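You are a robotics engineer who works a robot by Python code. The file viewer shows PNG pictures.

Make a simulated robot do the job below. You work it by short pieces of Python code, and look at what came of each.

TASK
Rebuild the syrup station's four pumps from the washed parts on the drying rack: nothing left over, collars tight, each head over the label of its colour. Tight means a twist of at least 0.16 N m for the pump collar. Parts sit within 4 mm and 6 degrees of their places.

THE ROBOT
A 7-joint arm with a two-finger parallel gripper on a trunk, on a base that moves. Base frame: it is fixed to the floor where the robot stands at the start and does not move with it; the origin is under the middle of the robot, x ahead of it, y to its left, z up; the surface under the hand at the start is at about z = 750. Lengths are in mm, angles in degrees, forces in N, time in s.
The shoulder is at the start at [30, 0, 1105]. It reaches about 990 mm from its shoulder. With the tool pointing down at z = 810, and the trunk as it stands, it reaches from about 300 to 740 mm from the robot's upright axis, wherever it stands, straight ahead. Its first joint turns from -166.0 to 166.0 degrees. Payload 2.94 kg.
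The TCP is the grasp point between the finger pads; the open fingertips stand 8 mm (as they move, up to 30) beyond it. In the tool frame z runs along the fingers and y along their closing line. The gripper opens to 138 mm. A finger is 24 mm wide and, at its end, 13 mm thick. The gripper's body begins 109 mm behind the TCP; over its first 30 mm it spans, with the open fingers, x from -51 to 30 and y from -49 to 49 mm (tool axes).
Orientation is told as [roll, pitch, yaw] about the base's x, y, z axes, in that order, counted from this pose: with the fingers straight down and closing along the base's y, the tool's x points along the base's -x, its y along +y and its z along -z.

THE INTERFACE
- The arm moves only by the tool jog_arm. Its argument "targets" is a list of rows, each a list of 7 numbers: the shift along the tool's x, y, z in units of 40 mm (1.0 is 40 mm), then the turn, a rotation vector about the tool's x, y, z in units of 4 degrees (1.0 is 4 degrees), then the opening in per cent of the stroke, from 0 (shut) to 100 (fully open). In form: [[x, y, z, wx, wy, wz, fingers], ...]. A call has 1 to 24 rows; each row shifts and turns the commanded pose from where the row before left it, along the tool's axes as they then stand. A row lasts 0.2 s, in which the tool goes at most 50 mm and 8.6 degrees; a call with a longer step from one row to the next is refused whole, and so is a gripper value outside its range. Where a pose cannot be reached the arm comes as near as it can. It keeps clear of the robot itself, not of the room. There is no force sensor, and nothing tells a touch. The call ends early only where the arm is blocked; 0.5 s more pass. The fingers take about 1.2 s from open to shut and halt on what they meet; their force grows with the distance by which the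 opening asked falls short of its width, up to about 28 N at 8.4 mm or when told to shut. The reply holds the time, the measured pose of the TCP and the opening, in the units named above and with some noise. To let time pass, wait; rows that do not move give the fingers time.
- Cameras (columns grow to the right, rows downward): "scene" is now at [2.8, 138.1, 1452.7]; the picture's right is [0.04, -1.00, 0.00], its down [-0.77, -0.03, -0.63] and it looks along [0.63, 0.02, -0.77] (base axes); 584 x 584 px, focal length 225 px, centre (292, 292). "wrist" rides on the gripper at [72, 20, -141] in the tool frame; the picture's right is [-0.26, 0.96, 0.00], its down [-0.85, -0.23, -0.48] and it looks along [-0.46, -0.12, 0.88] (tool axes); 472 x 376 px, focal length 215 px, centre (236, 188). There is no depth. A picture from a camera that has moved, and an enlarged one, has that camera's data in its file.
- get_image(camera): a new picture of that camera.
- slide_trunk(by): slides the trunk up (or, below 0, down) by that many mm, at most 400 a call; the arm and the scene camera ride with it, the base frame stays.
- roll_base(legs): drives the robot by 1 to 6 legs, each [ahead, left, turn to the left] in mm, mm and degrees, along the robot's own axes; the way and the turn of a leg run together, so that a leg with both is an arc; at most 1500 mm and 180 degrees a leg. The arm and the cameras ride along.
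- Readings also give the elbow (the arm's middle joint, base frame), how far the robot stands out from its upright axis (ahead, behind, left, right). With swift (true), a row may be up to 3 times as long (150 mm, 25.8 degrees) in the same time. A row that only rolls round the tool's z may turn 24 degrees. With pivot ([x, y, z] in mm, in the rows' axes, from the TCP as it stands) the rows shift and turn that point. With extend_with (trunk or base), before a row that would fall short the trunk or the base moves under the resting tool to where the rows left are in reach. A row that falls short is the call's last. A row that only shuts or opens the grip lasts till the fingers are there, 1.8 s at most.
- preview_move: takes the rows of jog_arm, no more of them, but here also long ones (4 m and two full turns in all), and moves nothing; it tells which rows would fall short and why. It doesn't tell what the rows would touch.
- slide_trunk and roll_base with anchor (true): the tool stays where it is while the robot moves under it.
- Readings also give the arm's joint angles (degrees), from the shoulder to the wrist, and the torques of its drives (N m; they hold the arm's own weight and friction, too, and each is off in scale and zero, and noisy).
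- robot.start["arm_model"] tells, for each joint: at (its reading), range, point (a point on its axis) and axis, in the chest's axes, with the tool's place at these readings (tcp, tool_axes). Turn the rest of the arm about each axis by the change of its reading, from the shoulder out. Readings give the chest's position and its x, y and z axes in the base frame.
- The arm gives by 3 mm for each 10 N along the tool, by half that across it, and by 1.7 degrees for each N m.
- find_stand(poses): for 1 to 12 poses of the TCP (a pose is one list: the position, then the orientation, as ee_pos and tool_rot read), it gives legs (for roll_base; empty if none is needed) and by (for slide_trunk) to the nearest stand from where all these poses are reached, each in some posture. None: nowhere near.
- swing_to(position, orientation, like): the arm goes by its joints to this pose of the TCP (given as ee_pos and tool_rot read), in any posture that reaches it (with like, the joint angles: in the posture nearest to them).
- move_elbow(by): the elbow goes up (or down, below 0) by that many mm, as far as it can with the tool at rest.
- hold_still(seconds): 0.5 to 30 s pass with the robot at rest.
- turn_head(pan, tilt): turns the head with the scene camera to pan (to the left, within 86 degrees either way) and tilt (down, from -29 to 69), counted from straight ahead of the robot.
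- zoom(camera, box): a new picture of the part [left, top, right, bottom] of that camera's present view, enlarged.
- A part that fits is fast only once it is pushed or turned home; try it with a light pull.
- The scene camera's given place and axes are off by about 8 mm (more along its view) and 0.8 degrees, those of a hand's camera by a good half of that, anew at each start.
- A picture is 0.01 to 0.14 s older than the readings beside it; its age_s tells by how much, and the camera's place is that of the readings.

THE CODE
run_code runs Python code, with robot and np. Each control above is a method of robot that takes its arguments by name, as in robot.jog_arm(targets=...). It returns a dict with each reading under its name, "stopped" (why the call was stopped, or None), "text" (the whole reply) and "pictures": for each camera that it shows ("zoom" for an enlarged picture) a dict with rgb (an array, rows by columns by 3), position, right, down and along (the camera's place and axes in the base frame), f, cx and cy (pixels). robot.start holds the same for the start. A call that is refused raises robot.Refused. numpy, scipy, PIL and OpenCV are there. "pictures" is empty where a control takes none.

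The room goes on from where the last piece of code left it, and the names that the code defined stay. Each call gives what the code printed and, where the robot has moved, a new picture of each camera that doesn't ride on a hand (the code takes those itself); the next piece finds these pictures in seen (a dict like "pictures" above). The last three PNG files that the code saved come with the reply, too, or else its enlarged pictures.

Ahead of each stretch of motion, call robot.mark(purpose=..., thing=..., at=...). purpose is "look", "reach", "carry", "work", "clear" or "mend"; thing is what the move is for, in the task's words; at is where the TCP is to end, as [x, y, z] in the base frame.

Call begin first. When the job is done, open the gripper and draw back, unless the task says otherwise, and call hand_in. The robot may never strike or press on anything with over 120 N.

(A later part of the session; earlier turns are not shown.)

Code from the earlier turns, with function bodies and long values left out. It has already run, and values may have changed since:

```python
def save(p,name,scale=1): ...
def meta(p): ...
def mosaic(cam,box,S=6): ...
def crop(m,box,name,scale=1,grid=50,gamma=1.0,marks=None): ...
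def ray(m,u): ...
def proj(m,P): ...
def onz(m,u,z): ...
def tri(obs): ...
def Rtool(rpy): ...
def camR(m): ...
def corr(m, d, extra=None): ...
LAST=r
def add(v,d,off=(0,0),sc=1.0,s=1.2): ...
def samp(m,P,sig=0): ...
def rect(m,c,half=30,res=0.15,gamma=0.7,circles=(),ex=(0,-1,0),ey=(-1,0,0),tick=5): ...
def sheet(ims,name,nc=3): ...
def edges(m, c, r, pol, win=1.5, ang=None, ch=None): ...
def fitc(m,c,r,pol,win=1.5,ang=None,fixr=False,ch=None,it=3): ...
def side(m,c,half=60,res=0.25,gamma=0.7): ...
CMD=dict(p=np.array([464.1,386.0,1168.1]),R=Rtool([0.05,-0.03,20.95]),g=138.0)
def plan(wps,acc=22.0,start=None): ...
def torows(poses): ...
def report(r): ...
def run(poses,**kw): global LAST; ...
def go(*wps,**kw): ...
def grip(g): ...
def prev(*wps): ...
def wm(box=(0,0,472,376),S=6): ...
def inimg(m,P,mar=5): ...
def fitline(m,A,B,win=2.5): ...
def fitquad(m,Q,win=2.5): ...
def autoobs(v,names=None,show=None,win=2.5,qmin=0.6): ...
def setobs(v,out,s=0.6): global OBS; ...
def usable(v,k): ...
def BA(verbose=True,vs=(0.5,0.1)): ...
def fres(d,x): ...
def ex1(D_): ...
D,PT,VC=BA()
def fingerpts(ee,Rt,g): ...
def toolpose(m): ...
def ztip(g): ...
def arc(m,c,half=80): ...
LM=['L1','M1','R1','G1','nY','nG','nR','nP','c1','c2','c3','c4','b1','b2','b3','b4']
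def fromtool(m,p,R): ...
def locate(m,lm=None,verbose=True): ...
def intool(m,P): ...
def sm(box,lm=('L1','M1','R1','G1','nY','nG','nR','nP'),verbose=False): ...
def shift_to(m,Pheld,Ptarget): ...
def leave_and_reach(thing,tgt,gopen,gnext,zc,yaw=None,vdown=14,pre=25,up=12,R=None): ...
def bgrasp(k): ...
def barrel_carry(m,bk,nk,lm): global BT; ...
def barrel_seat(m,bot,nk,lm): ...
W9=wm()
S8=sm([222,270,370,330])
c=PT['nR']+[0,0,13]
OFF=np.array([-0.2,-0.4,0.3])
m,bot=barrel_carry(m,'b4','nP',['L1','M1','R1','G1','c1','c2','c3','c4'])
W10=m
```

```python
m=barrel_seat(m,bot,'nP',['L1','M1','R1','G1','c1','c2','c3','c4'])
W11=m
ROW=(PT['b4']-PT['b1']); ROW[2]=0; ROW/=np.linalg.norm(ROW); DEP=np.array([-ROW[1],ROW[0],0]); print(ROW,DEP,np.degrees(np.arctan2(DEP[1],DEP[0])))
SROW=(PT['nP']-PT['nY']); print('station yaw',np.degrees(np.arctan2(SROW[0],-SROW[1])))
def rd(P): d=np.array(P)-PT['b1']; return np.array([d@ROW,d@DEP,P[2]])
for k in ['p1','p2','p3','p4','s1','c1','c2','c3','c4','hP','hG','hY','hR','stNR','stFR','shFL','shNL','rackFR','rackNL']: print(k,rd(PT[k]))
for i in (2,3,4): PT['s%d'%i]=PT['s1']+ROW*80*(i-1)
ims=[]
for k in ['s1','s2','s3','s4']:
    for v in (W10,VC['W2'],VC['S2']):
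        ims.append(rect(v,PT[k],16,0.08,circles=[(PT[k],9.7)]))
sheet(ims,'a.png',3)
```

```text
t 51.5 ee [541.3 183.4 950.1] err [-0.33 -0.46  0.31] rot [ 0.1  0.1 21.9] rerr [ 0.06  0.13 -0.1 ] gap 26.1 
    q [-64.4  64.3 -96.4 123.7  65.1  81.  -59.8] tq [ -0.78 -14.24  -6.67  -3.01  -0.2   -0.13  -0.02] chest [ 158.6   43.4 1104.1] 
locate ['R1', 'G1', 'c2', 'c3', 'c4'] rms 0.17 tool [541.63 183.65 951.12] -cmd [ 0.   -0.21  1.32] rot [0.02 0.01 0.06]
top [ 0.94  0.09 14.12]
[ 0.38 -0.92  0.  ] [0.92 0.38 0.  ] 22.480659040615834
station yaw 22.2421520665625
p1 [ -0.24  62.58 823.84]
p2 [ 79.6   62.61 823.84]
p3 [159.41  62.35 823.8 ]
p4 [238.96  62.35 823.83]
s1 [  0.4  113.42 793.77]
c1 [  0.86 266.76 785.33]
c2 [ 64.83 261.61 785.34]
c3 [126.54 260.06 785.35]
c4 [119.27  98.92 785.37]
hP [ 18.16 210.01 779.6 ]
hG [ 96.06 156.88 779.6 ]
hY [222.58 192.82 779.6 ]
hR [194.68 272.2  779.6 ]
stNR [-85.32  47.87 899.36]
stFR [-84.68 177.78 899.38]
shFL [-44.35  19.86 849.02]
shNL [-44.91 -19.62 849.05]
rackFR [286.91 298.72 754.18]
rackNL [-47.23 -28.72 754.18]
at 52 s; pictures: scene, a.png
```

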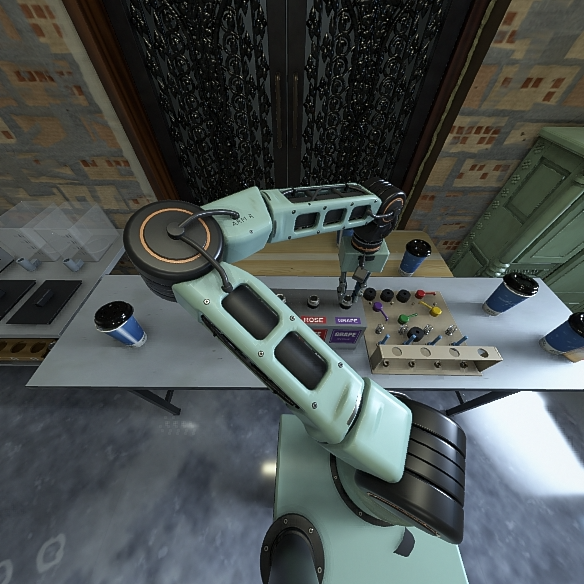

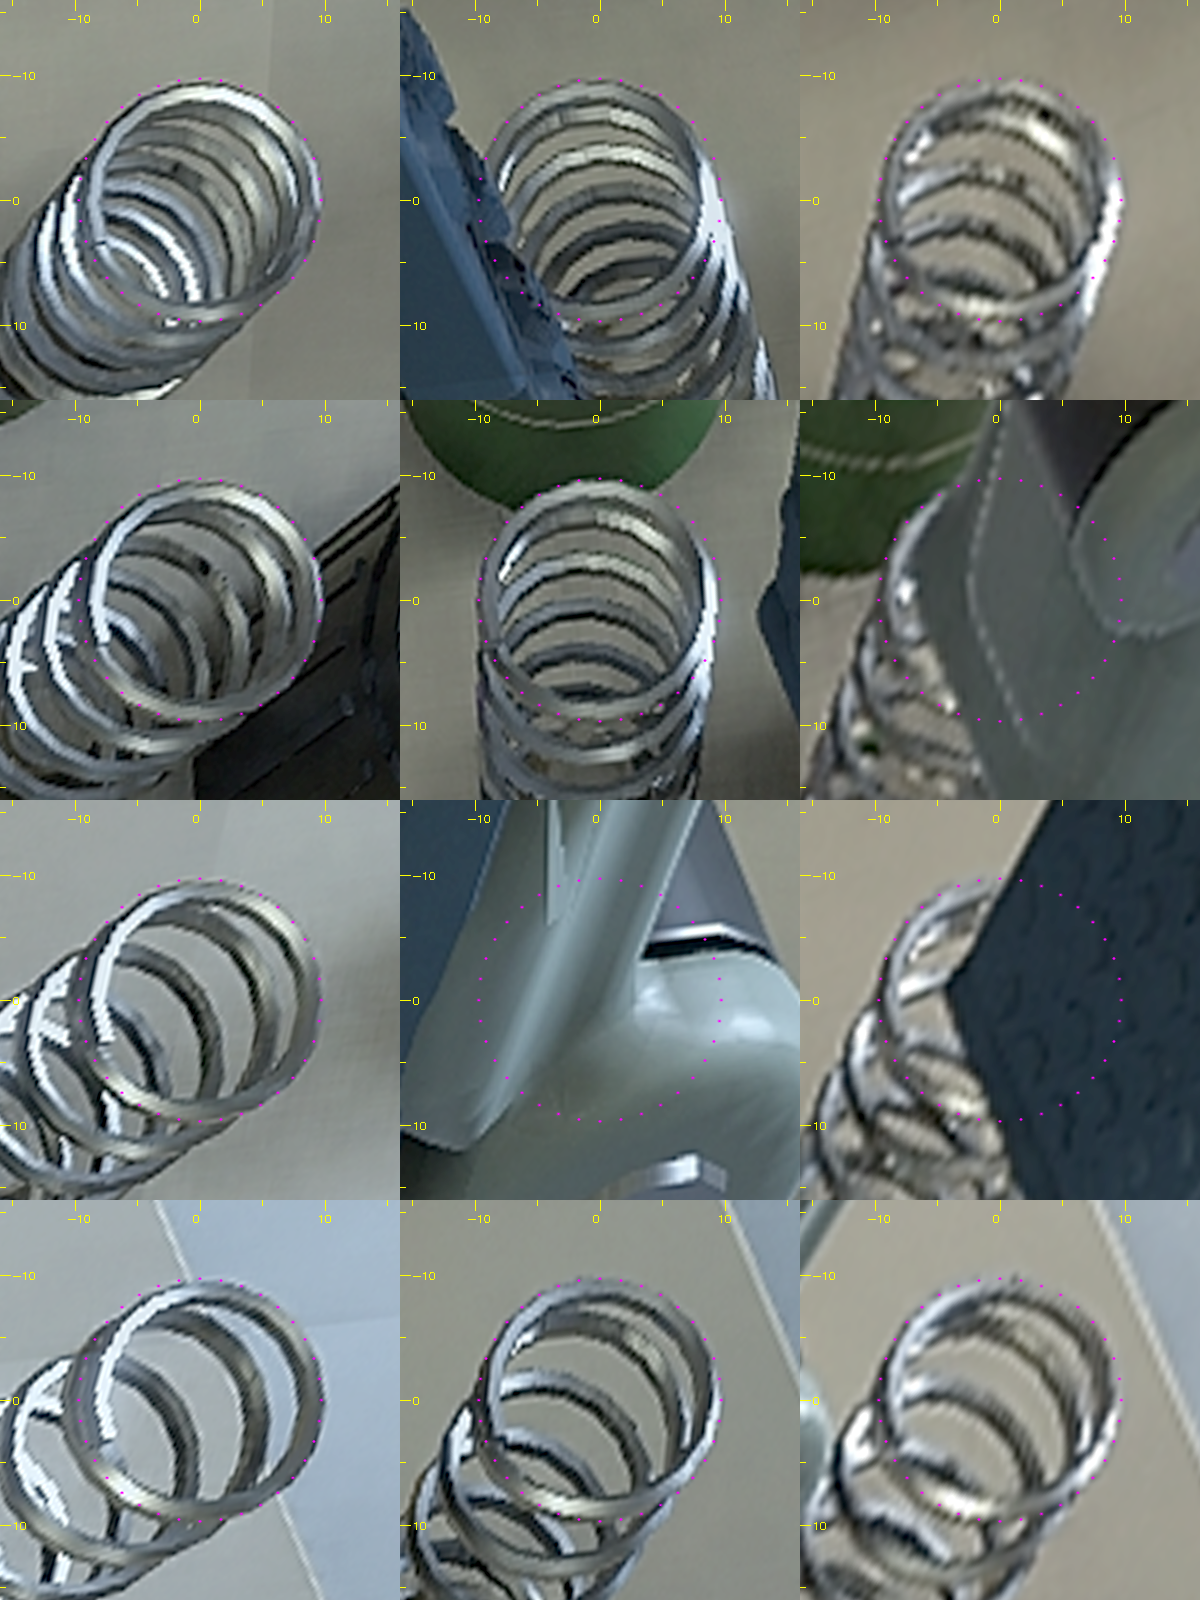

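```python
ZR=754.2
def handpts(g):
    zt=ztip(g); h=g/2; P=[]
    def box(x0,x1,y0,y1,z0,z1,st=3):
        gx,gy,gz=[np.linspace(a,b,max(2,int(abs(b-a)/st)+1)) for a,b in((x0,x1),(y0,y1),(z0,z1))]
        X=np.stack(np.meshgrid(gx,gy,gz,indexing='ij'),-1); k=np.zeros(X.shape[:3],bool); k[[0,-1]]=1;k[:,[0,-1]]=1;k[:,:,[0,-1]]=1
        P.append(X[k])
    for s_ in(-1,1):
        box(-12.2,12.2,s_*h,s_*(h+14),zt-18,zt); box(-12.2,12.2,s_*h,s_*(h+18),zt-27,zt-18); box(-14,14,s_*h,s_*(h+24),zt-66,zt-27); box(-14,14,s_*h,s_*(h+26),-109,zt-66)
    box(-51,32,-51,51,-200,-107,8); box(50,105,0,50,-175,-120,8)
    return np.concatenate(P)
def dcyl(P,c,r,z0,z1):
    a=np.hypot(P[:,0]-c[0],P[:,1]-c[1])-r; b=np.maximum(P[:,2]-z1,z0-P[:,2])
    return np.where((a>0)&(b>0),np.hypot(a,b),np.maximum(a,b))
def dbox(P,r0,r1,d0,d1,z1):
    q=P-PT['b1']; r_=q@ROW; d=q@DEP
    v=np.stack([np.maximum(r0-r_,r_-r1),np.maximum(d0-d,d-d1),P[:,2]-z1],1)
    return np.linalg.norm(np.maximum(v,0),axis=1)+np.minimum(v.max(1),0)
# spouts and pegs, picked in W10 (crop offset 0,300)
SP={}
for k,u in {'hP':(908,407),'hG':(641,546),'hY':(641,691),'hR':(543,819)}.items():
    e=onz(W10,(u[0],u[1]+600-300+0) if False else (u[0],u[1]+600),PT[k][2]-6); SP[k]=e; d=e-PT[k]; print(k,np.hypot(*d[:2]),np.degrees(np.arctan2(d[1],d[0])))
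PEG=[onz(W10,u,ZR+12) for u in[(903,1213),(706,1264),(516,1311)]]; PEG=[PEG[0]-80*ROW]+PEG; print([rd(p) for p in PEG])
PRESENT=set(['s1','s2','s3','s4','p1','p2','p3','p4','c1','c2','c3','c4','hP','hG','hY','hR'])
TOPS={k:928.5 for k in('nY','nG','nR','nP')}
def clear(tp,yaw,g,skip=()):
    P=tp+handpts(g)@Rtool([0,0,yaw]).T; o={}
    for k in PRESENT:
        if k in skip:
            if k[0]!='h': continue
        else:
            r_={'s':9.7,'p':4.9,'c':22.3,'h':15.3}[k[0]]; o[k]=dcyl(P,PT[k],r_,ZR,PT[k][2]+0.7).min()
            if k[0]=='p': o[k+'f']=dcyl(P,PT[k],14,ZR,771).min()
        if k[0]=='h': o[k+'spout']=min(dcyl(P,PT[k]+(SP[k]-PT[k])*f,4,ZR,PT[k][2]-2).min() for f in np.linspace(0.3,1,9))
    for i,p in enumerate(PEG): o['peg%d'%i]=dcyl(P,p,4.5,ZR,ZR+13).min()
    o['shelf']=dbox(P,-45,285,-20,20,849).min(); o['station']=dbox(P,-480,-84,47,178,899.5).min()
    for k,z in TOPS.items(): o[k]=dcyl(P,PT[k],22,899,z).min()
    k=min(o,key=o.get); return round(float(o[k]),1),k
for k in['s1','s2','s3','s4']:
    print(k,[(y,)+clear(PT[k]+[0,0,0.7-13+29.6],22.5+y,30,[k]) for y in(-90,-75,-60,-45,-30,0,30,45,60,75,90)])
```

```text
hP 57.45673892331438 -138.33231149934582
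hG 55.38629696860108 -45.25709347951393
hY 57.27264303964152 70.33775679606543
hR 54.2674386549787 -65.36903873421348
[array([ -1.54, 230.24, 766.2 ]), array([ 78.46, 230.24, 766.2 ]), array([157.41, 230.71, 766.2 ]), array([236.27, 230.3 , 766.2 ])]
s1 [(-90, 7.0, 'p1'), (-75, 4.2, 'nP'), (-60, 5.7, 'nP'), (-45, 15.1, 'p1f'), (-30, 20.9, 'p1f'), (0, 27.3, 'hPspout'), (30, 20.3, 'p1f'), (45, 14.6, 'p1f'), (60, 7.2, 'p1'), (75, 5.5, 'p1'), (90, 7.0, 'p1')]
s2 [(-90, 1.0, 'hG'), (-75, -0.7, 'c4'), (-60, -4.8, 'c4'), (-45, -4.8, 'c4'), (-30, -4.8, 'c4'), (0, -4.8, 'c4'), (30, -2.5, 'c4'), (45, 1.0, 'hG'), (60, 1.5, 'hG'), (75, 2.0, 'hG'), (90, 1.0, 'hG')]
s3 [(-90, 6.6, 'c4'), (-75, 5.2, 'p3'), (-60, 8.4, 'p3'), (-45, 4.8, 'c4'), (-30, -1.4, 'c4'), (0, -4.8, 'c4'), (30, -4.8, 'c4'), (45, -4.8, 'c4'), (60, -4.8, 'c4'), (75, 1.5, 'c4'), (90, 6.6, 'c4')]
s4 [(-90, 7.2, 'p4'), (-75, 5.1, 'p4'), (-60, 8.7, 'p4'), (-45, 15.6, 'p4f'), (-30, 21.4, 'p4f'), (0, 29.0, 'p4f'), (30, 20.1, 'p4f'), (45, 14.5, 'p4f'), (60, 7.0, 'p4'), (75, 5.9, 'p4'), (90, 7.2, 'p4')]
at 52 s; pictures: none, as the robot has not moved
```

```python
def sgrasp(k,d=12.5): return PT[k]+[0,0,0.7-d+29.6]
OFF=np.array([0.5,-0.3,0.5])
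leave_and_reach(('pump barrel','pump spring'),sgrasp('s1')-OFF,40,32,995,yaw=22.5,pre=30)
m=locate(wm(),LM+['p1']); print('s1 in tool',intool(m,PT['s1']))
S8=sm([222,270,370,330])
ims=[rect(m,PT['s1'],25,0.125,circles=[(PT['s1'],9.6)])]
for k in 'YGRP':
    c,rr,q=fitc(S8,PT['n'+k]+[0,0,13],13,-1); print(k,c-PT['n'+k],rr,q); PT['b'+k]=c; ims.append(side(S8,c,30,0.15))
sheet(ims,'a.png',3)
```

```text
t 52.1 ee [540.9 182.9 949.4] err [-0.73 -0.96 -0.39] rot [ 0.   0.1 21.9] rerr [-0.04  0.09 -0.1 ] gap 40.0 
    q [-64.4  64.4 -96.2 123.8  65.2  80.9 -59.8] tq [ -0.85 -14.25  -7.38  -3.16  -0.06   0.08  -0.07] chest [ 158.7   43.3 1104. ] 
t 55.1 ee [583.4  51.9 811.4] err [-1.49 -2.29  0.33] rot [ 0.  -0.1 22.4] rerr [ 0.04 -0.09 -0.1 ] gap 31.8 
    q [-35.4  68.4 -73.  123.6  80.1  64.5 -84.2] tq [ -0.98 -16.99  -7.2   -1.04  -0.06  -0.02  -0.03] chest [ 159.9   40.9 1104.4] 
elbow [404.4, 313.4, 1226.9]
locate ['c1', 'c2', 'c4'] rms 0.06 tool [584.16  53.   811.91] -cmd [-0.73 -1.19  0.84] rot [-0.01 -0.09 -0.02]
s1 in tool [-1.45  0.37 18.15]
Y [-0.26  0.12 13.  ] 12.988490758072027 0.7333333333333333
G [-0.34  0.55 13.  ] 12.982004635186946 0.7416666666666667
R [ 0.73  0.43 13.  ] 12.701080399812593 0.39166666666666666
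P [ 1.04  0.76 13.  ] 12.31610572004942 0.5083333333333333
at 55 s; pictures: scene, a.png
```

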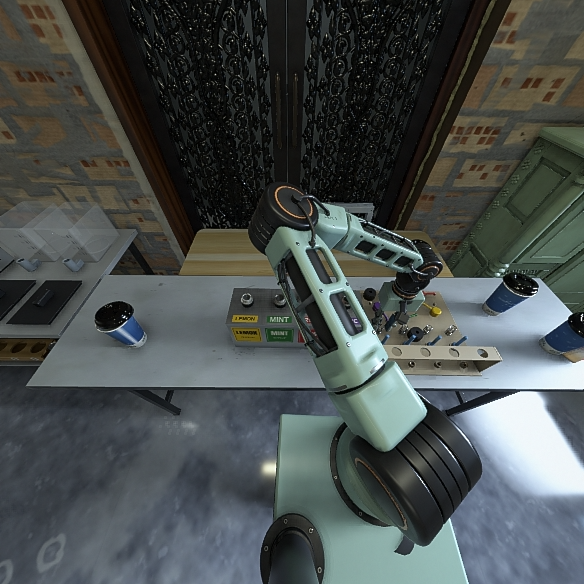

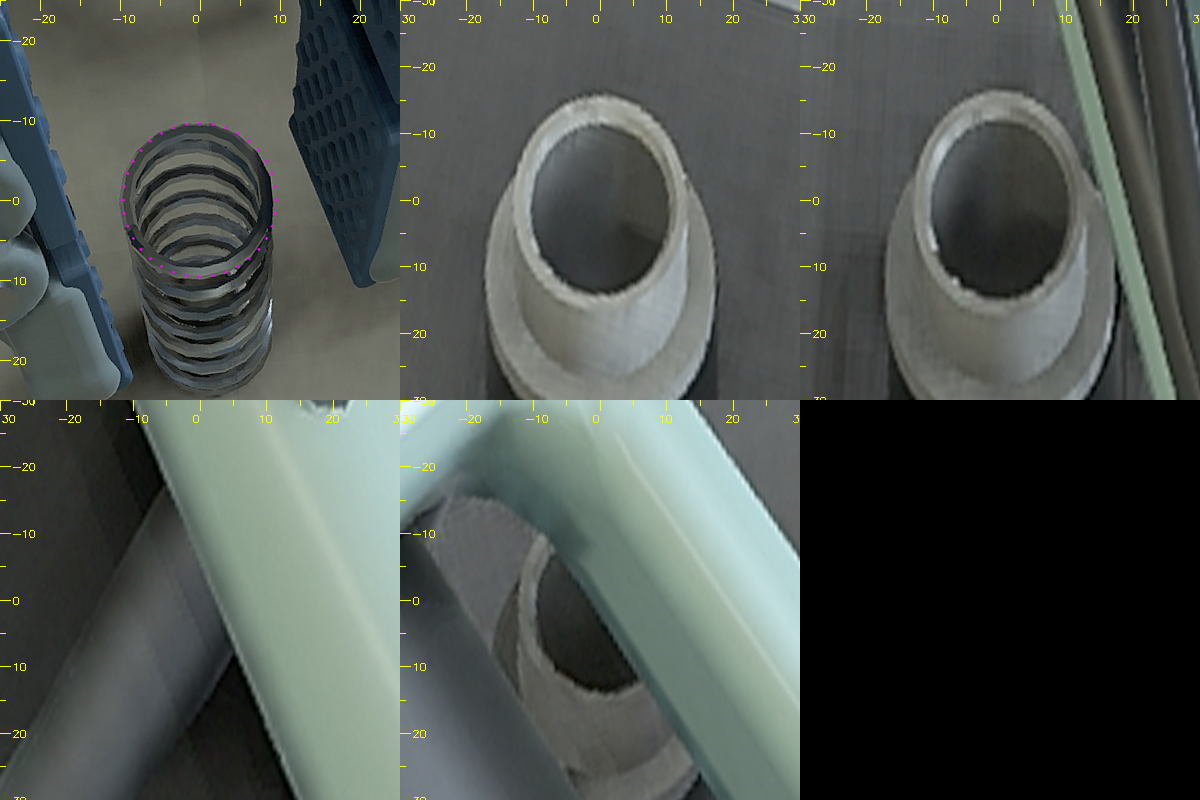

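```python
PT['bR']=PT['nR']+[-0.08,-0.93,13]; PT['bP']=PT['nP']+[0.6,0.1,13]
def carry_over(thing,held,target,g,zc,gaprange,yaw=None,lift=15,endz=None):
    """held: point in the tool frame that is to come to target"""
    robot.mark(purpose='reach',thing=thing,at=[float(a) for a in CMD['p']])
    r=grip(g)
    assert gaprange[0]<r['finger_gap']<gaprange[1],'gap'
    R=CMD['R'] if yaw is None else Rtool([0,0,yaw])
    p=CMD['p'].copy(); t=np.array(target,float)-R@held-OFFS
    robot.mark(purpose='carry',thing=thing,at=[t[0],t[1],t[2] if endz is None else endz])
    go(dict(p=p+[0,0,lift],v=14),dict(p=[p[0],p[1],zc],b=55,v=42),dict(p=[t[0],t[1],zc],b=min(25,zc-t[2]),R=R),dict(p=t,v=18))
    print('elbow',LAST['elbow'])
OFFS=np.array([-0.5,-0.5,0.4])
STL=['L1','M1','R1','G1','c1','c2','c3','c4']
def spring_look(bk):
    m=locate(wm(),[k for k in STL if k in LM])
    top=m['tp']+m['tR']@HT; bot=m['tp']+m['tR']@(HT+[0,0,39])
    c,rr,q=fitc(m,PT[bk],13.0,-1,ang=arc(m,PT[bk],130),fixr=True); print('barrel',c-PT[bk],q)
    if q>0.6: PT[bk]=c
    print('bot-barrel',bot-PT[bk])
    S=sm([222,230,370,330])
    sheet([rect(m,top,20,0.08,circles=[(top,9.6)]),rect(m,bot,20,0.08,circles=[(bot,9.6)]),rect(m,PT[bk],20,0.08,circles=[(PT[bk],13)]),rect(S,top,20,0.08,circles=[(top,9.6)]),rect(S,bot,20,0.08,circles=[(bot,9.6)]),side(S,bot,50,0.2)],'a.png',3)
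    return m,bot
HT=intool(m,PT['s1']); HT[1]=0
PRESENT.discard('s1')
carry_over('pump spring',HT+[0,0,39.5],PT['bY']+[0,0,6],13.5,1015,(17,21),endz=959)
m,bot=spring_look('bY')
```

```text
t 55.9 ee [583.4  51.9 811.4] err [-1.49 -2.29  0.33] rot [ 0.  -0.1 22.4] rerr [ 0.04 -0.09 -0.1 ] gap 19.5 
    q [-35.4  68.4 -73.  123.6  80.2  64.5 -84.2] tq [ -0.75 -16.38  -6.96  -1.49  -0.06   0.06  -0.02] chest [ 159.9   40.8 1104.4] 
t 59.9 ee [430.9 448.2 991.1] err [ 0.6  -1.61 -0.21] rot [ 0.1 -0.1 22.4] rerr [ 0.13 -0.05 -0.1 ] gap 19.5 
    q [ -91.4   73.5 -101.2  104.1   71.2   96.3  -16.9] tq [ -0.53 -18.02  -8.11  -2.56  -0.08   0.03  -0.04] chest [ 159.3   41.2 1104.4] 
elbow [87.4, 382.9, 1211.8]
locate ['L1', 'M1', 'R1', 'c1', 'c2', 'c3'] rms 0.16 tool [429.74 448.87 991.03] -cmd [-0.55 -0.94 -0.27] rot [ 0.06 -0.06  0.05]
barrel [-0.03 -0.14  0.  ] 0.5572519083969466
bot-barrel [ 0.01 -0.38  5.83]
at 60 s; pictures: scene, a.png
```

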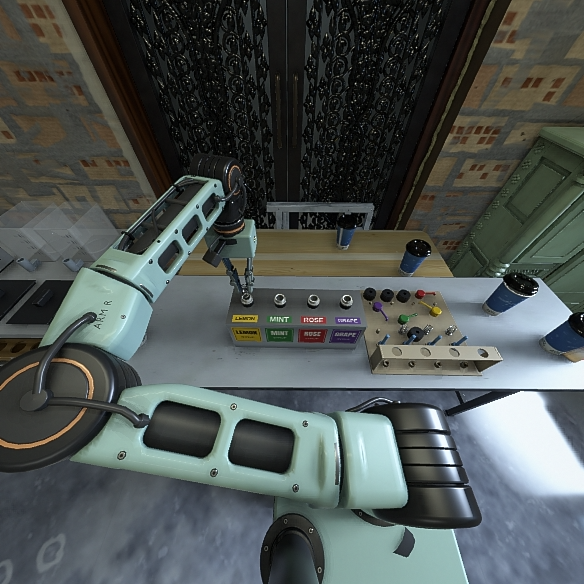

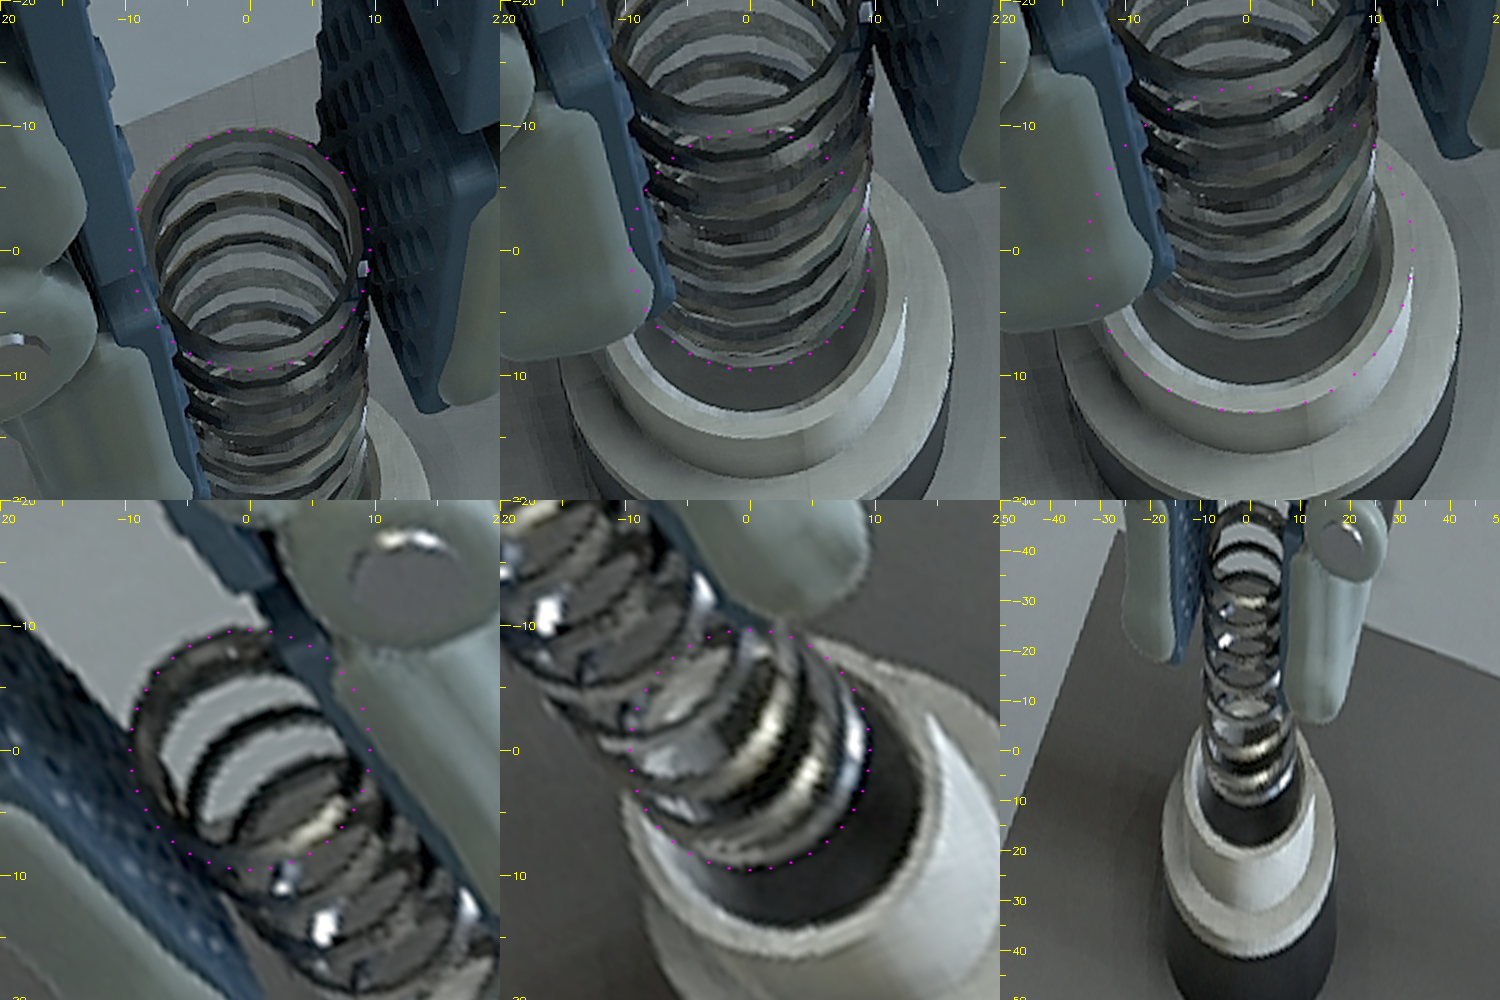

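```python
def spring_in(m,bot,bk,gain=0.7):
    t=CMD['p']+gain*np.r_[(PT[bk]-bot)[:2],0]; zf=PT[bk][2]+2.2+29.6
    go(dict(p=t+[0,0,-2],b=1,v=4),dict(p=t+[0,0,-11],v=5),dict(p=[t[0],t[1],zf],v=12))
    m=locate(wm(),[k for k in STL if k in LM]); top=m['tp']+m['tR']@HT; print('top',top-PT[bk])
    return m,rect(m,top,25,0.1,circles=[(top,9.6)])
m,im=spring_in(m,bot,'bY')
sheet([im],'a.png')
```

```text
t 61.3 ee [428.4 449.3 960.1] err [-1.89 -0.78  0.24] rot [ 0.  -0.1 22.4] rerr [ 0.04 -0.09 -0.1 ] gap 19.5 
    q [-91.9  75.9 -98.6 106.3  74.1  94.  -17.6] tq [ -0.04 -18.79  -7.95  -2.24  -0.08   0.13  -0.03] chest [ 159.4   41.2 1104.6] 
locate ['L1', 'M1', 'c1', 'c2'] rms 0.15 tool [428.47 449.   959.81] -cmd [-1.82 -1.08 -0.05] rot [ 0.03 -0.1   0.06]
top [-1.3  -0.3  13.61]
at 61 s; pictures: scene, a.png
```

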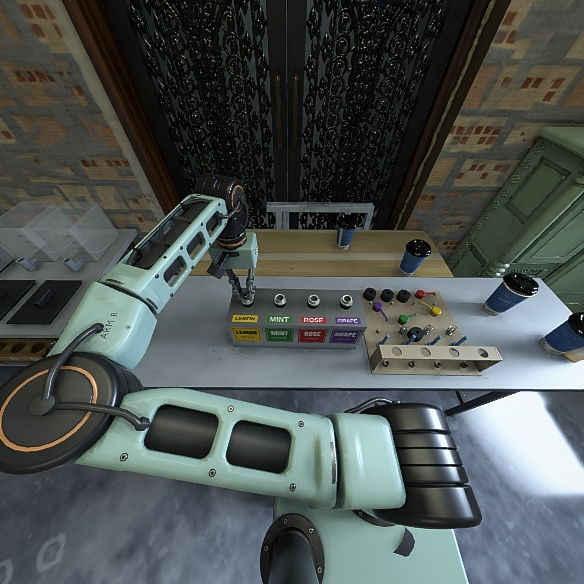

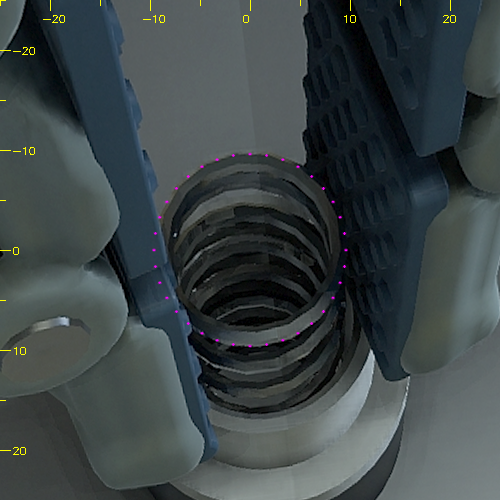

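```python
def release_check(thing,g,bk):
    p=CMD['p'].copy()
    robot.mark(purpose='clear',thing=thing,at=[p[0],p[1],p[2]+25])
    grip(g)
    m=locate(wm(),[k for k in STL if k in LM],verbose=False)
    return m,rect(m,PT[bk],25,0.1,gamma=0.55)
def reach(thing,tgt,gnext,zc,yaw=None,vdown=14,pre=30,up=12):
    p=CMD['p'].copy(); tgt=np.array(tgt,float)
    robot.mark(purpose='reach',thing=thing,at=[float(a) for a in tgt])
    o=dict(yaw=yaw) if yaw is not None else {}
    go(dict(p=p+[0,0,up],v=20),dict(p=[p[0],p[1],zc],b=30,v=35),dict(p=[tgt[0],tgt[1],zc],b=50,g=gnext,**o),dict(p=tgt+[0,0,pre],v=34),dict(p=tgt,v=vdown))
    print('elbow',LAST['elbow'])
for y in (52,58,64,70): print(y,clear(sgrasp('s2',11),22.5+y,30,['s2']))
m,im=release_check('pump spring',30,'bY'); sheet([im],'a.png')
```

```text
52 (3.0, 'hG')
58 (3.1, 'hG')
64 (3.4, 'hG')
70 (3.5, 'hG')
t 61.9 ee [428.4 449.2 960.2] err [-1.89 -0.88  0.34] rot [ 0.  -0.1 22.4] rerr [ 0.04 -0.09 -0.1 ] gap 30.0 
    q [-91.8  75.9 -98.6 106.3  74.1  94.  -17.6] tq [ -0.57 -18.33  -8.05  -2.15  -0.06   0.04  -0.04] chest [ 159.3   41.1 1104.6]
at 62 s; pictures: scene, a.png
```

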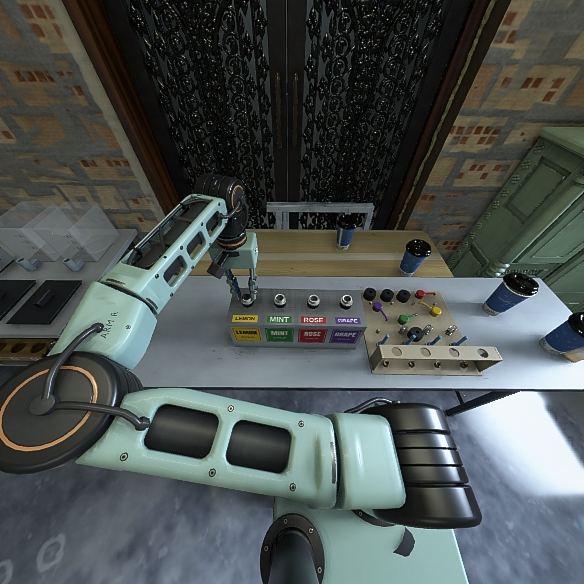

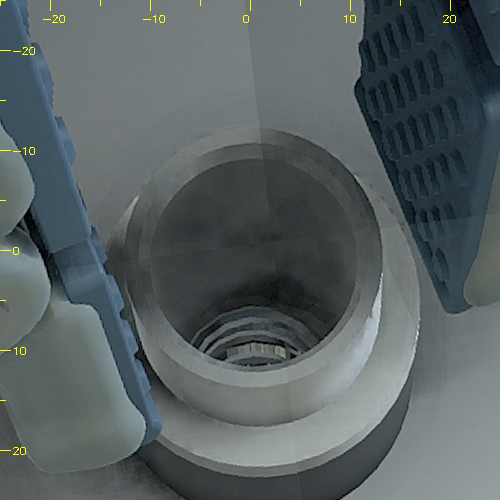

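```python
def pv(*wps):
    ps=plan(list(wps))
    if len(ps)>24: ps=[ps[int(i)] for i in np.linspace(0,len(ps)-1,24)]
    r=robot.preview_move(targets=torows(ps)); print(r['text']); return r['text'].startswith('every')
def reach(thing,tgt,gnext,zc,yaw=None,vdown=14,pre=30,up=12):
    p=CMD['p'].copy(); tgt=np.array(tgt,float)
    o=dict(yaw=yaw) if yaw is not None else {}
    w_=(dict(p=p+[0,0,up],v=20),dict(p=[p[0],p[1],zc],b=30,v=35),dict(p=[tgt[0],tgt[1],zc],b=50,g=gnext,**o),dict(p=tgt+[0,0,pre],v=34),dict(p=tgt,v=vdown))
    assert pv(*w_)
    robot.mark(purpose='reach',thing=thing,at=[float(a) for a in tgt])
    go(*w_)
    print('elbow',LAST['elbow'])
OFF=np.array([0.0,-0.6,0.5])
reach('pump spring',sgrasp('s2',11.5)-OFF,29,1000,yaw=80.5,vdown=12)
m=locate(wm(),LM); print('s2 in tool',intool(m,PT['s2']))
sheet([rect(m,PT['s2'],35,0.1,circles=[(PT['s2'],9.6)])],'a.png')
```

```text
every row is in reach
t 66.6 ee [615.3 -19.4 810.9] err [-0.68  0.03 -1.17] rot [-0.1  0.1 80.5] rerr [-0.12 -0.08  0.  ] gap 30.0 
    q [ -18.2   59.8  -63.6  116.1   69.9   55.3 -143.9] tq [ -0.75 -18.43  -6.41  -2.6    0.03  -0.03  -0.11] chest [ 159.1   41.8 1105.8] 
elbow [452.3, 231.5, 1273.3]
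locate ['c1', 'c3', 'c4'] rms 0.14 tool [615.88 -19.02 812.89] -cmd [-0.1   0.41  0.82] rot [-0.14 -0.05  0.09]
s2 in tool [ 0.94 -0.24 19.12]
at 67 s; pictures: scene, a.png
```

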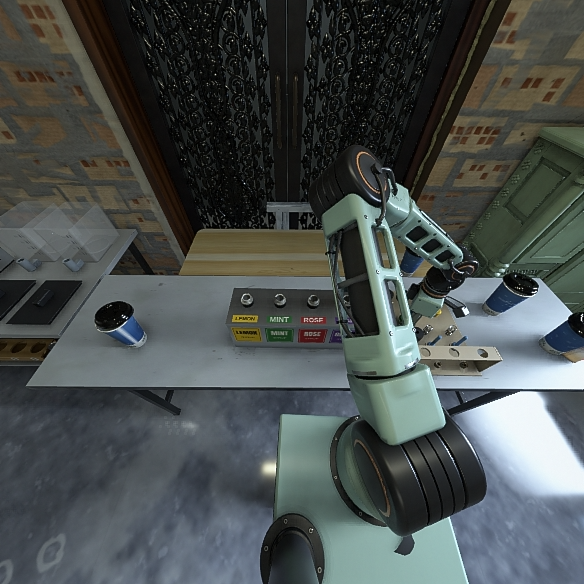

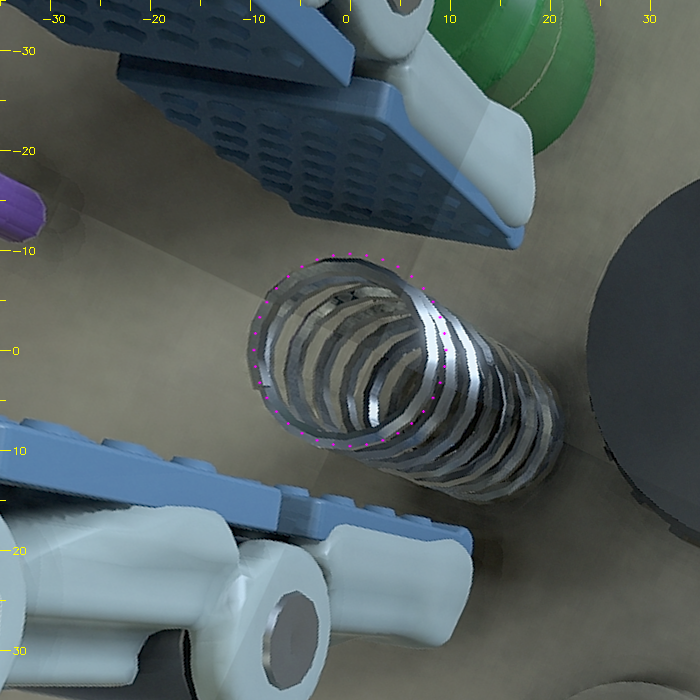

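```python
HT=intool(m,PT['s2']+[-0.3,0.4,0]); HT[1]=0
PRESENT.discard('s2'); OFFS=np.array([-0.8,-0.8,0.2])
carry_over('pump spring',HT+[0,0,39.5],PT['bG']+[0,0,6],13.5,1015,(17,21),yaw=22.5,endz=959,lift=30)
m,bot=spring_look('bG')
```

```text
t 67.6 ee [615.4 -18.9 813.1] err [-0.58  0.53  1.03] rot [-0.2  0.1 80.5] rerr [-0.13 -0.18  0.  ] gap 19.2 
    q [ -18.3   59.7  -63.7  116.2   69.8   55.3 -143.8] tq [ -0.41 -18.23  -6.19  -2.32  -0.06   0.    -0.11] chest [ 159.2   41.8 1105.8] 
t 71.7 ee [468.5 361.6 992.7] err [-0.19 -0.98  0.23] rot [-0.2  0.  22.4] rerr [-0.18 -0.08 -0.1 ] gap 19.2 
    q [ -86.    73.  -104.1  113.5   68.6   95.5  -32.2] tq [ -0.04 -16.49  -7.45  -3.22  -0.1   -0.03  -0.13] chest [ 159.1   41.8 1105.8] 
elbow [119.4, 386.3, 1218.7]
locate ['L1', 'M1', 'R1', 'G1', 'c1', 'c2', 'c3'] rms 0.14 tool [467.25 361.31 993.16] -cmd [-1.44 -1.27  0.69] rot [-0.19 -0.07  0.1 ]
barrel [-0.07 -0.09  0.  ] 0.5725190839694656
bot-barrel [-0.57 -0.66  6.99]
at 72 s; pictures: scene, a.png
```

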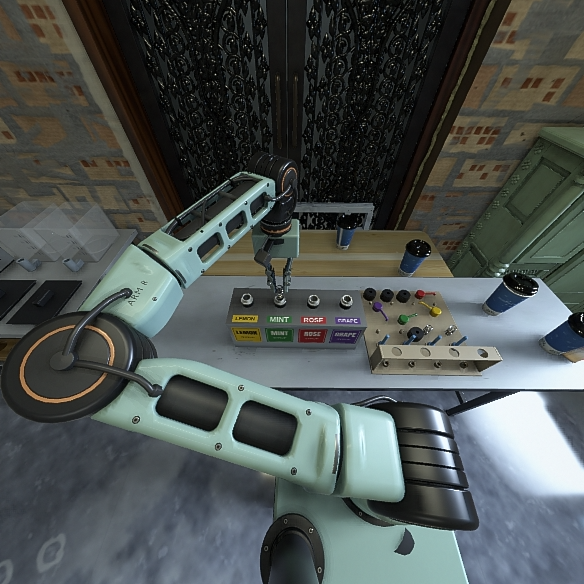

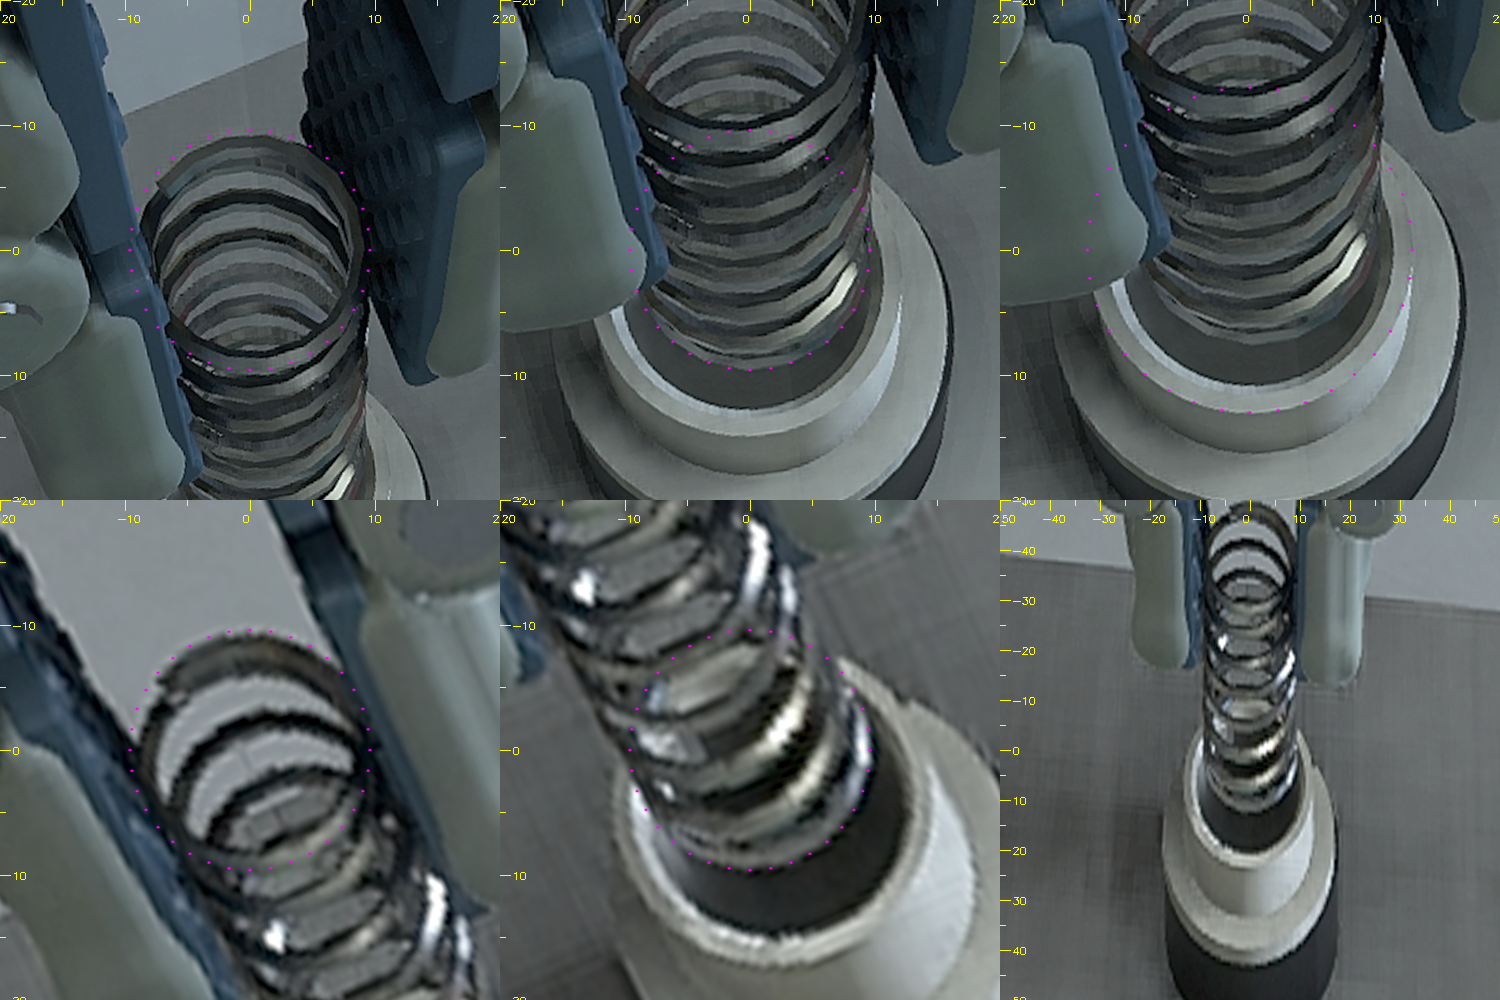

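```python
m,im1=spring_in(m,bot,'bG')
assert m['tp'][2]<961.5
m,im2=release_check('pump spring',30,'bG')
print(clear(sgrasp('s3',12),22.5-52,30,['s3']))
reach('pump spring',sgrasp('s3',12.5)-OFF,30,1000,yaw=22.5-52,vdown=12)
m=locate(wm(),LM); print('s3 in tool',intool(m,PT['s3']))
sheet([im1,im2,rect(m,PT['s3'],25,0.1,circles=[(PT['s3'],9.6)])],'a.png')
```

```text
t 73.1 ee [467.5 362.6 959.5] err [-1.58 -0.45 -0.35] rot [-0.2  0.  22.7] rerr [-0.18 -0.08  0.2 ] gap 19.2 
    q [ -86.1   75.5 -100.7  115.5   72.1   93.   -32.8] tq [ -0.05 -17.16  -7.84  -1.83  -0.01  -0.01  -0.04] chest [ 160.4   43.1 1106.3] 
locate ['L1', 'M1', 'R1', 'c1', 'c2', 'c3'] rms 0.16 tool [467.24 363.05 960.06] -cmd [-1.84  0.    0.22] rot [-0.25 -0.06  0.18]
top [-0.62  1.18 12.89]
t 73.7 ee [467.5 362.6 959.6] err [-1.58 -0.45 -0.25] rot [-0.2 -0.1 22.5] rerr [-0.15 -0.17 -0.  ] gap 30.6 
    q [ -86.1   75.5 -100.7  115.5   72.1   93.   -32.8] tq [ -0.39 -16.84  -7.89  -2.42  -0.07   0.07  -0.04] chest [ 160.3   43.  1106.3] 
(6.9, 'c4')
every row is in reach
t 78.9 ee [645.1 -96.3 811.3] err [-1.47 -2.95  0.23] rot [ -0.1  -0.1 -29.2] rerr [-0.14 -0.04  0.3 ] gap 30.6 
    q [-11.8  78.1 -77.6 106.5  81.8  74.7 -42. ] tq [ -0.25 -19.77  -7.6   -1.01  -0.01   0.03  -0.11] chest [ 160.1   43.  1104.3] 
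elbow [500.7, 218.3, 1171.7]
locate ['c2', 'c3', 'c4'] rms 0.15 tool [645.02 -94.49 812.62] -cmd [-1.55 -1.14  1.55] rot [-0.08 -0.04  0.33]
s3 in tool [-1.06  1.25 18.85]
at 79 s; pictures: scene, a.png
```

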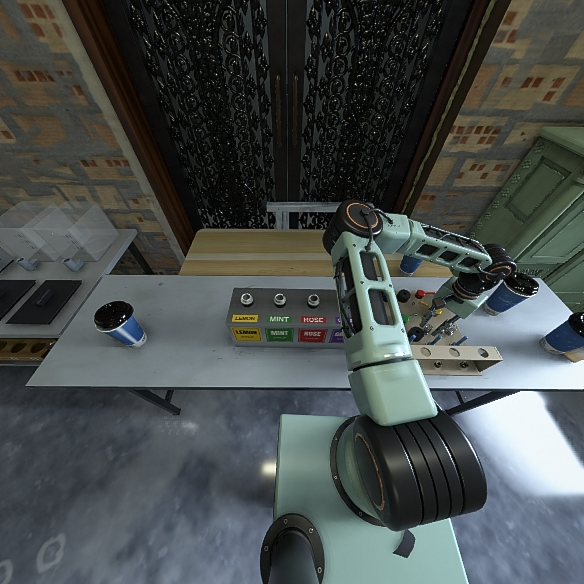

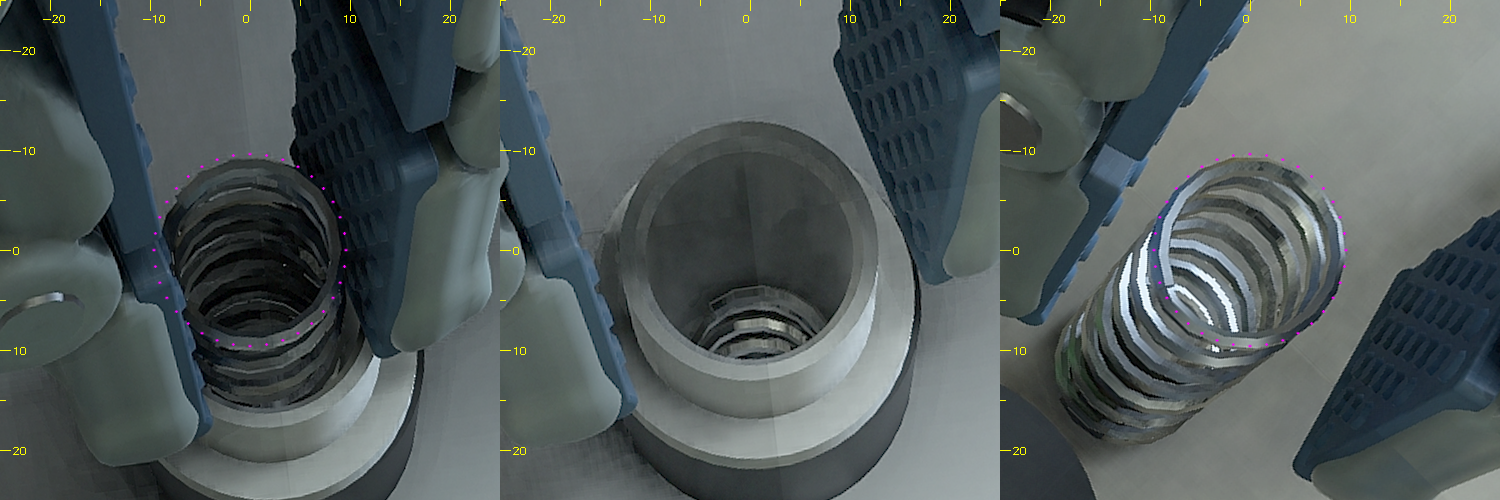

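```python
def centre(m,P,g,z=None,thr=0.7):
    """small lateral correction made while the fingers begin to close"""
    e=intool(m,P); d=np.array([e[0],e[1],0 if z is None else e[2]-z])
    if abs(d[1])>thr or abs(d[0])>1.8 or abs(d[2])>1.5:
        p=CMD['p']+0.8*(m['tR']@d); run([(p,CMD['R'],g)]); m=locate(wm(),LM); e=intool(m,P); print('now',e)
    return m,e
m,HT=centre(m,PT['s3'],25,z=17.8); HT[1]=0
PRESENT.discard('s3'); OFFS=np.array([-1.0,-0.6,0.3])
carry_over('pump spring',HT+[0,0,39.5],PT['bR']+[0,0,6],13.5,1015,(17,21),yaw=22.5,endz=959,lift=30)
m,bot=spring_look('bR')
```

```text
t 79.7 ee [645.4 -94.8 813. ] err [-2.4  -1.91  2.78] rot [ -0.2  -0.2 -29.8] rerr [-0.27 -0.07 -0.3 ] gap 25.3 
    q [-11.8  78.1 -77.6 106.2  81.7  74.8 -41.3] tq [ -0.59 -19.36  -7.98  -0.91  -0.05   0.07  -0.07] chest [ 160.1   43.  1104.3] 
locate ['c2', 'c3', 'c4'] rms 0.07 tool [646.52 -93.84 812.61] -cmd [-1.28 -0.95  2.39] rot [-0.09 -0.1  -0.17]
now [-0.05 -0.06 18.85]
t 80.5 ee [645.4 -94.8 812.9] err [-2.4  -1.91  2.68] rot [ -0.2  -0.2 -29.8] rerr [-0.27 -0.07 -0.3 ] gap 19.7 
    q [-11.8  78.1 -77.5 106.2  81.7  74.8 -41.3] tq [ -0.67 -19.32  -7.91  -0.92  -0.05   0.08  -0.08] chest [ 160.1   43.  1104.3] 
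t 84.6 ee [502.4 270.7 992.3] err [-2.45 -1.19  0.21] rot [ 0.   0.2 22.2] rerr [-0.08  0.18 -0.3 ] gap 19.7 
    q [ -77.4   69.3 -104.4  119.8   64.9   91.6  -46.5] tq [ -0.99 -14.51  -7.46  -3.2    0.    -0.05   0.01] chest [ 159.8   42.1 1105.4] 
elbow [174.9, 387.1, 1238.6]
locate ['L1', 'M1', 'R1', 'G1', 'c1', 'c2', 'c3', 'c4'] rms 0.14 tool [502.37 271.42 992.5 ] -cmd [-2.48 -0.47  0.41] rot [-0.11  0.2  -0.25]
barrel [ 0.21 -1.58  0.  ] 0.3282442748091603
bot-barrel [-1.68  0.03  6.61]
at 85 s; pictures: scene, a.png
```

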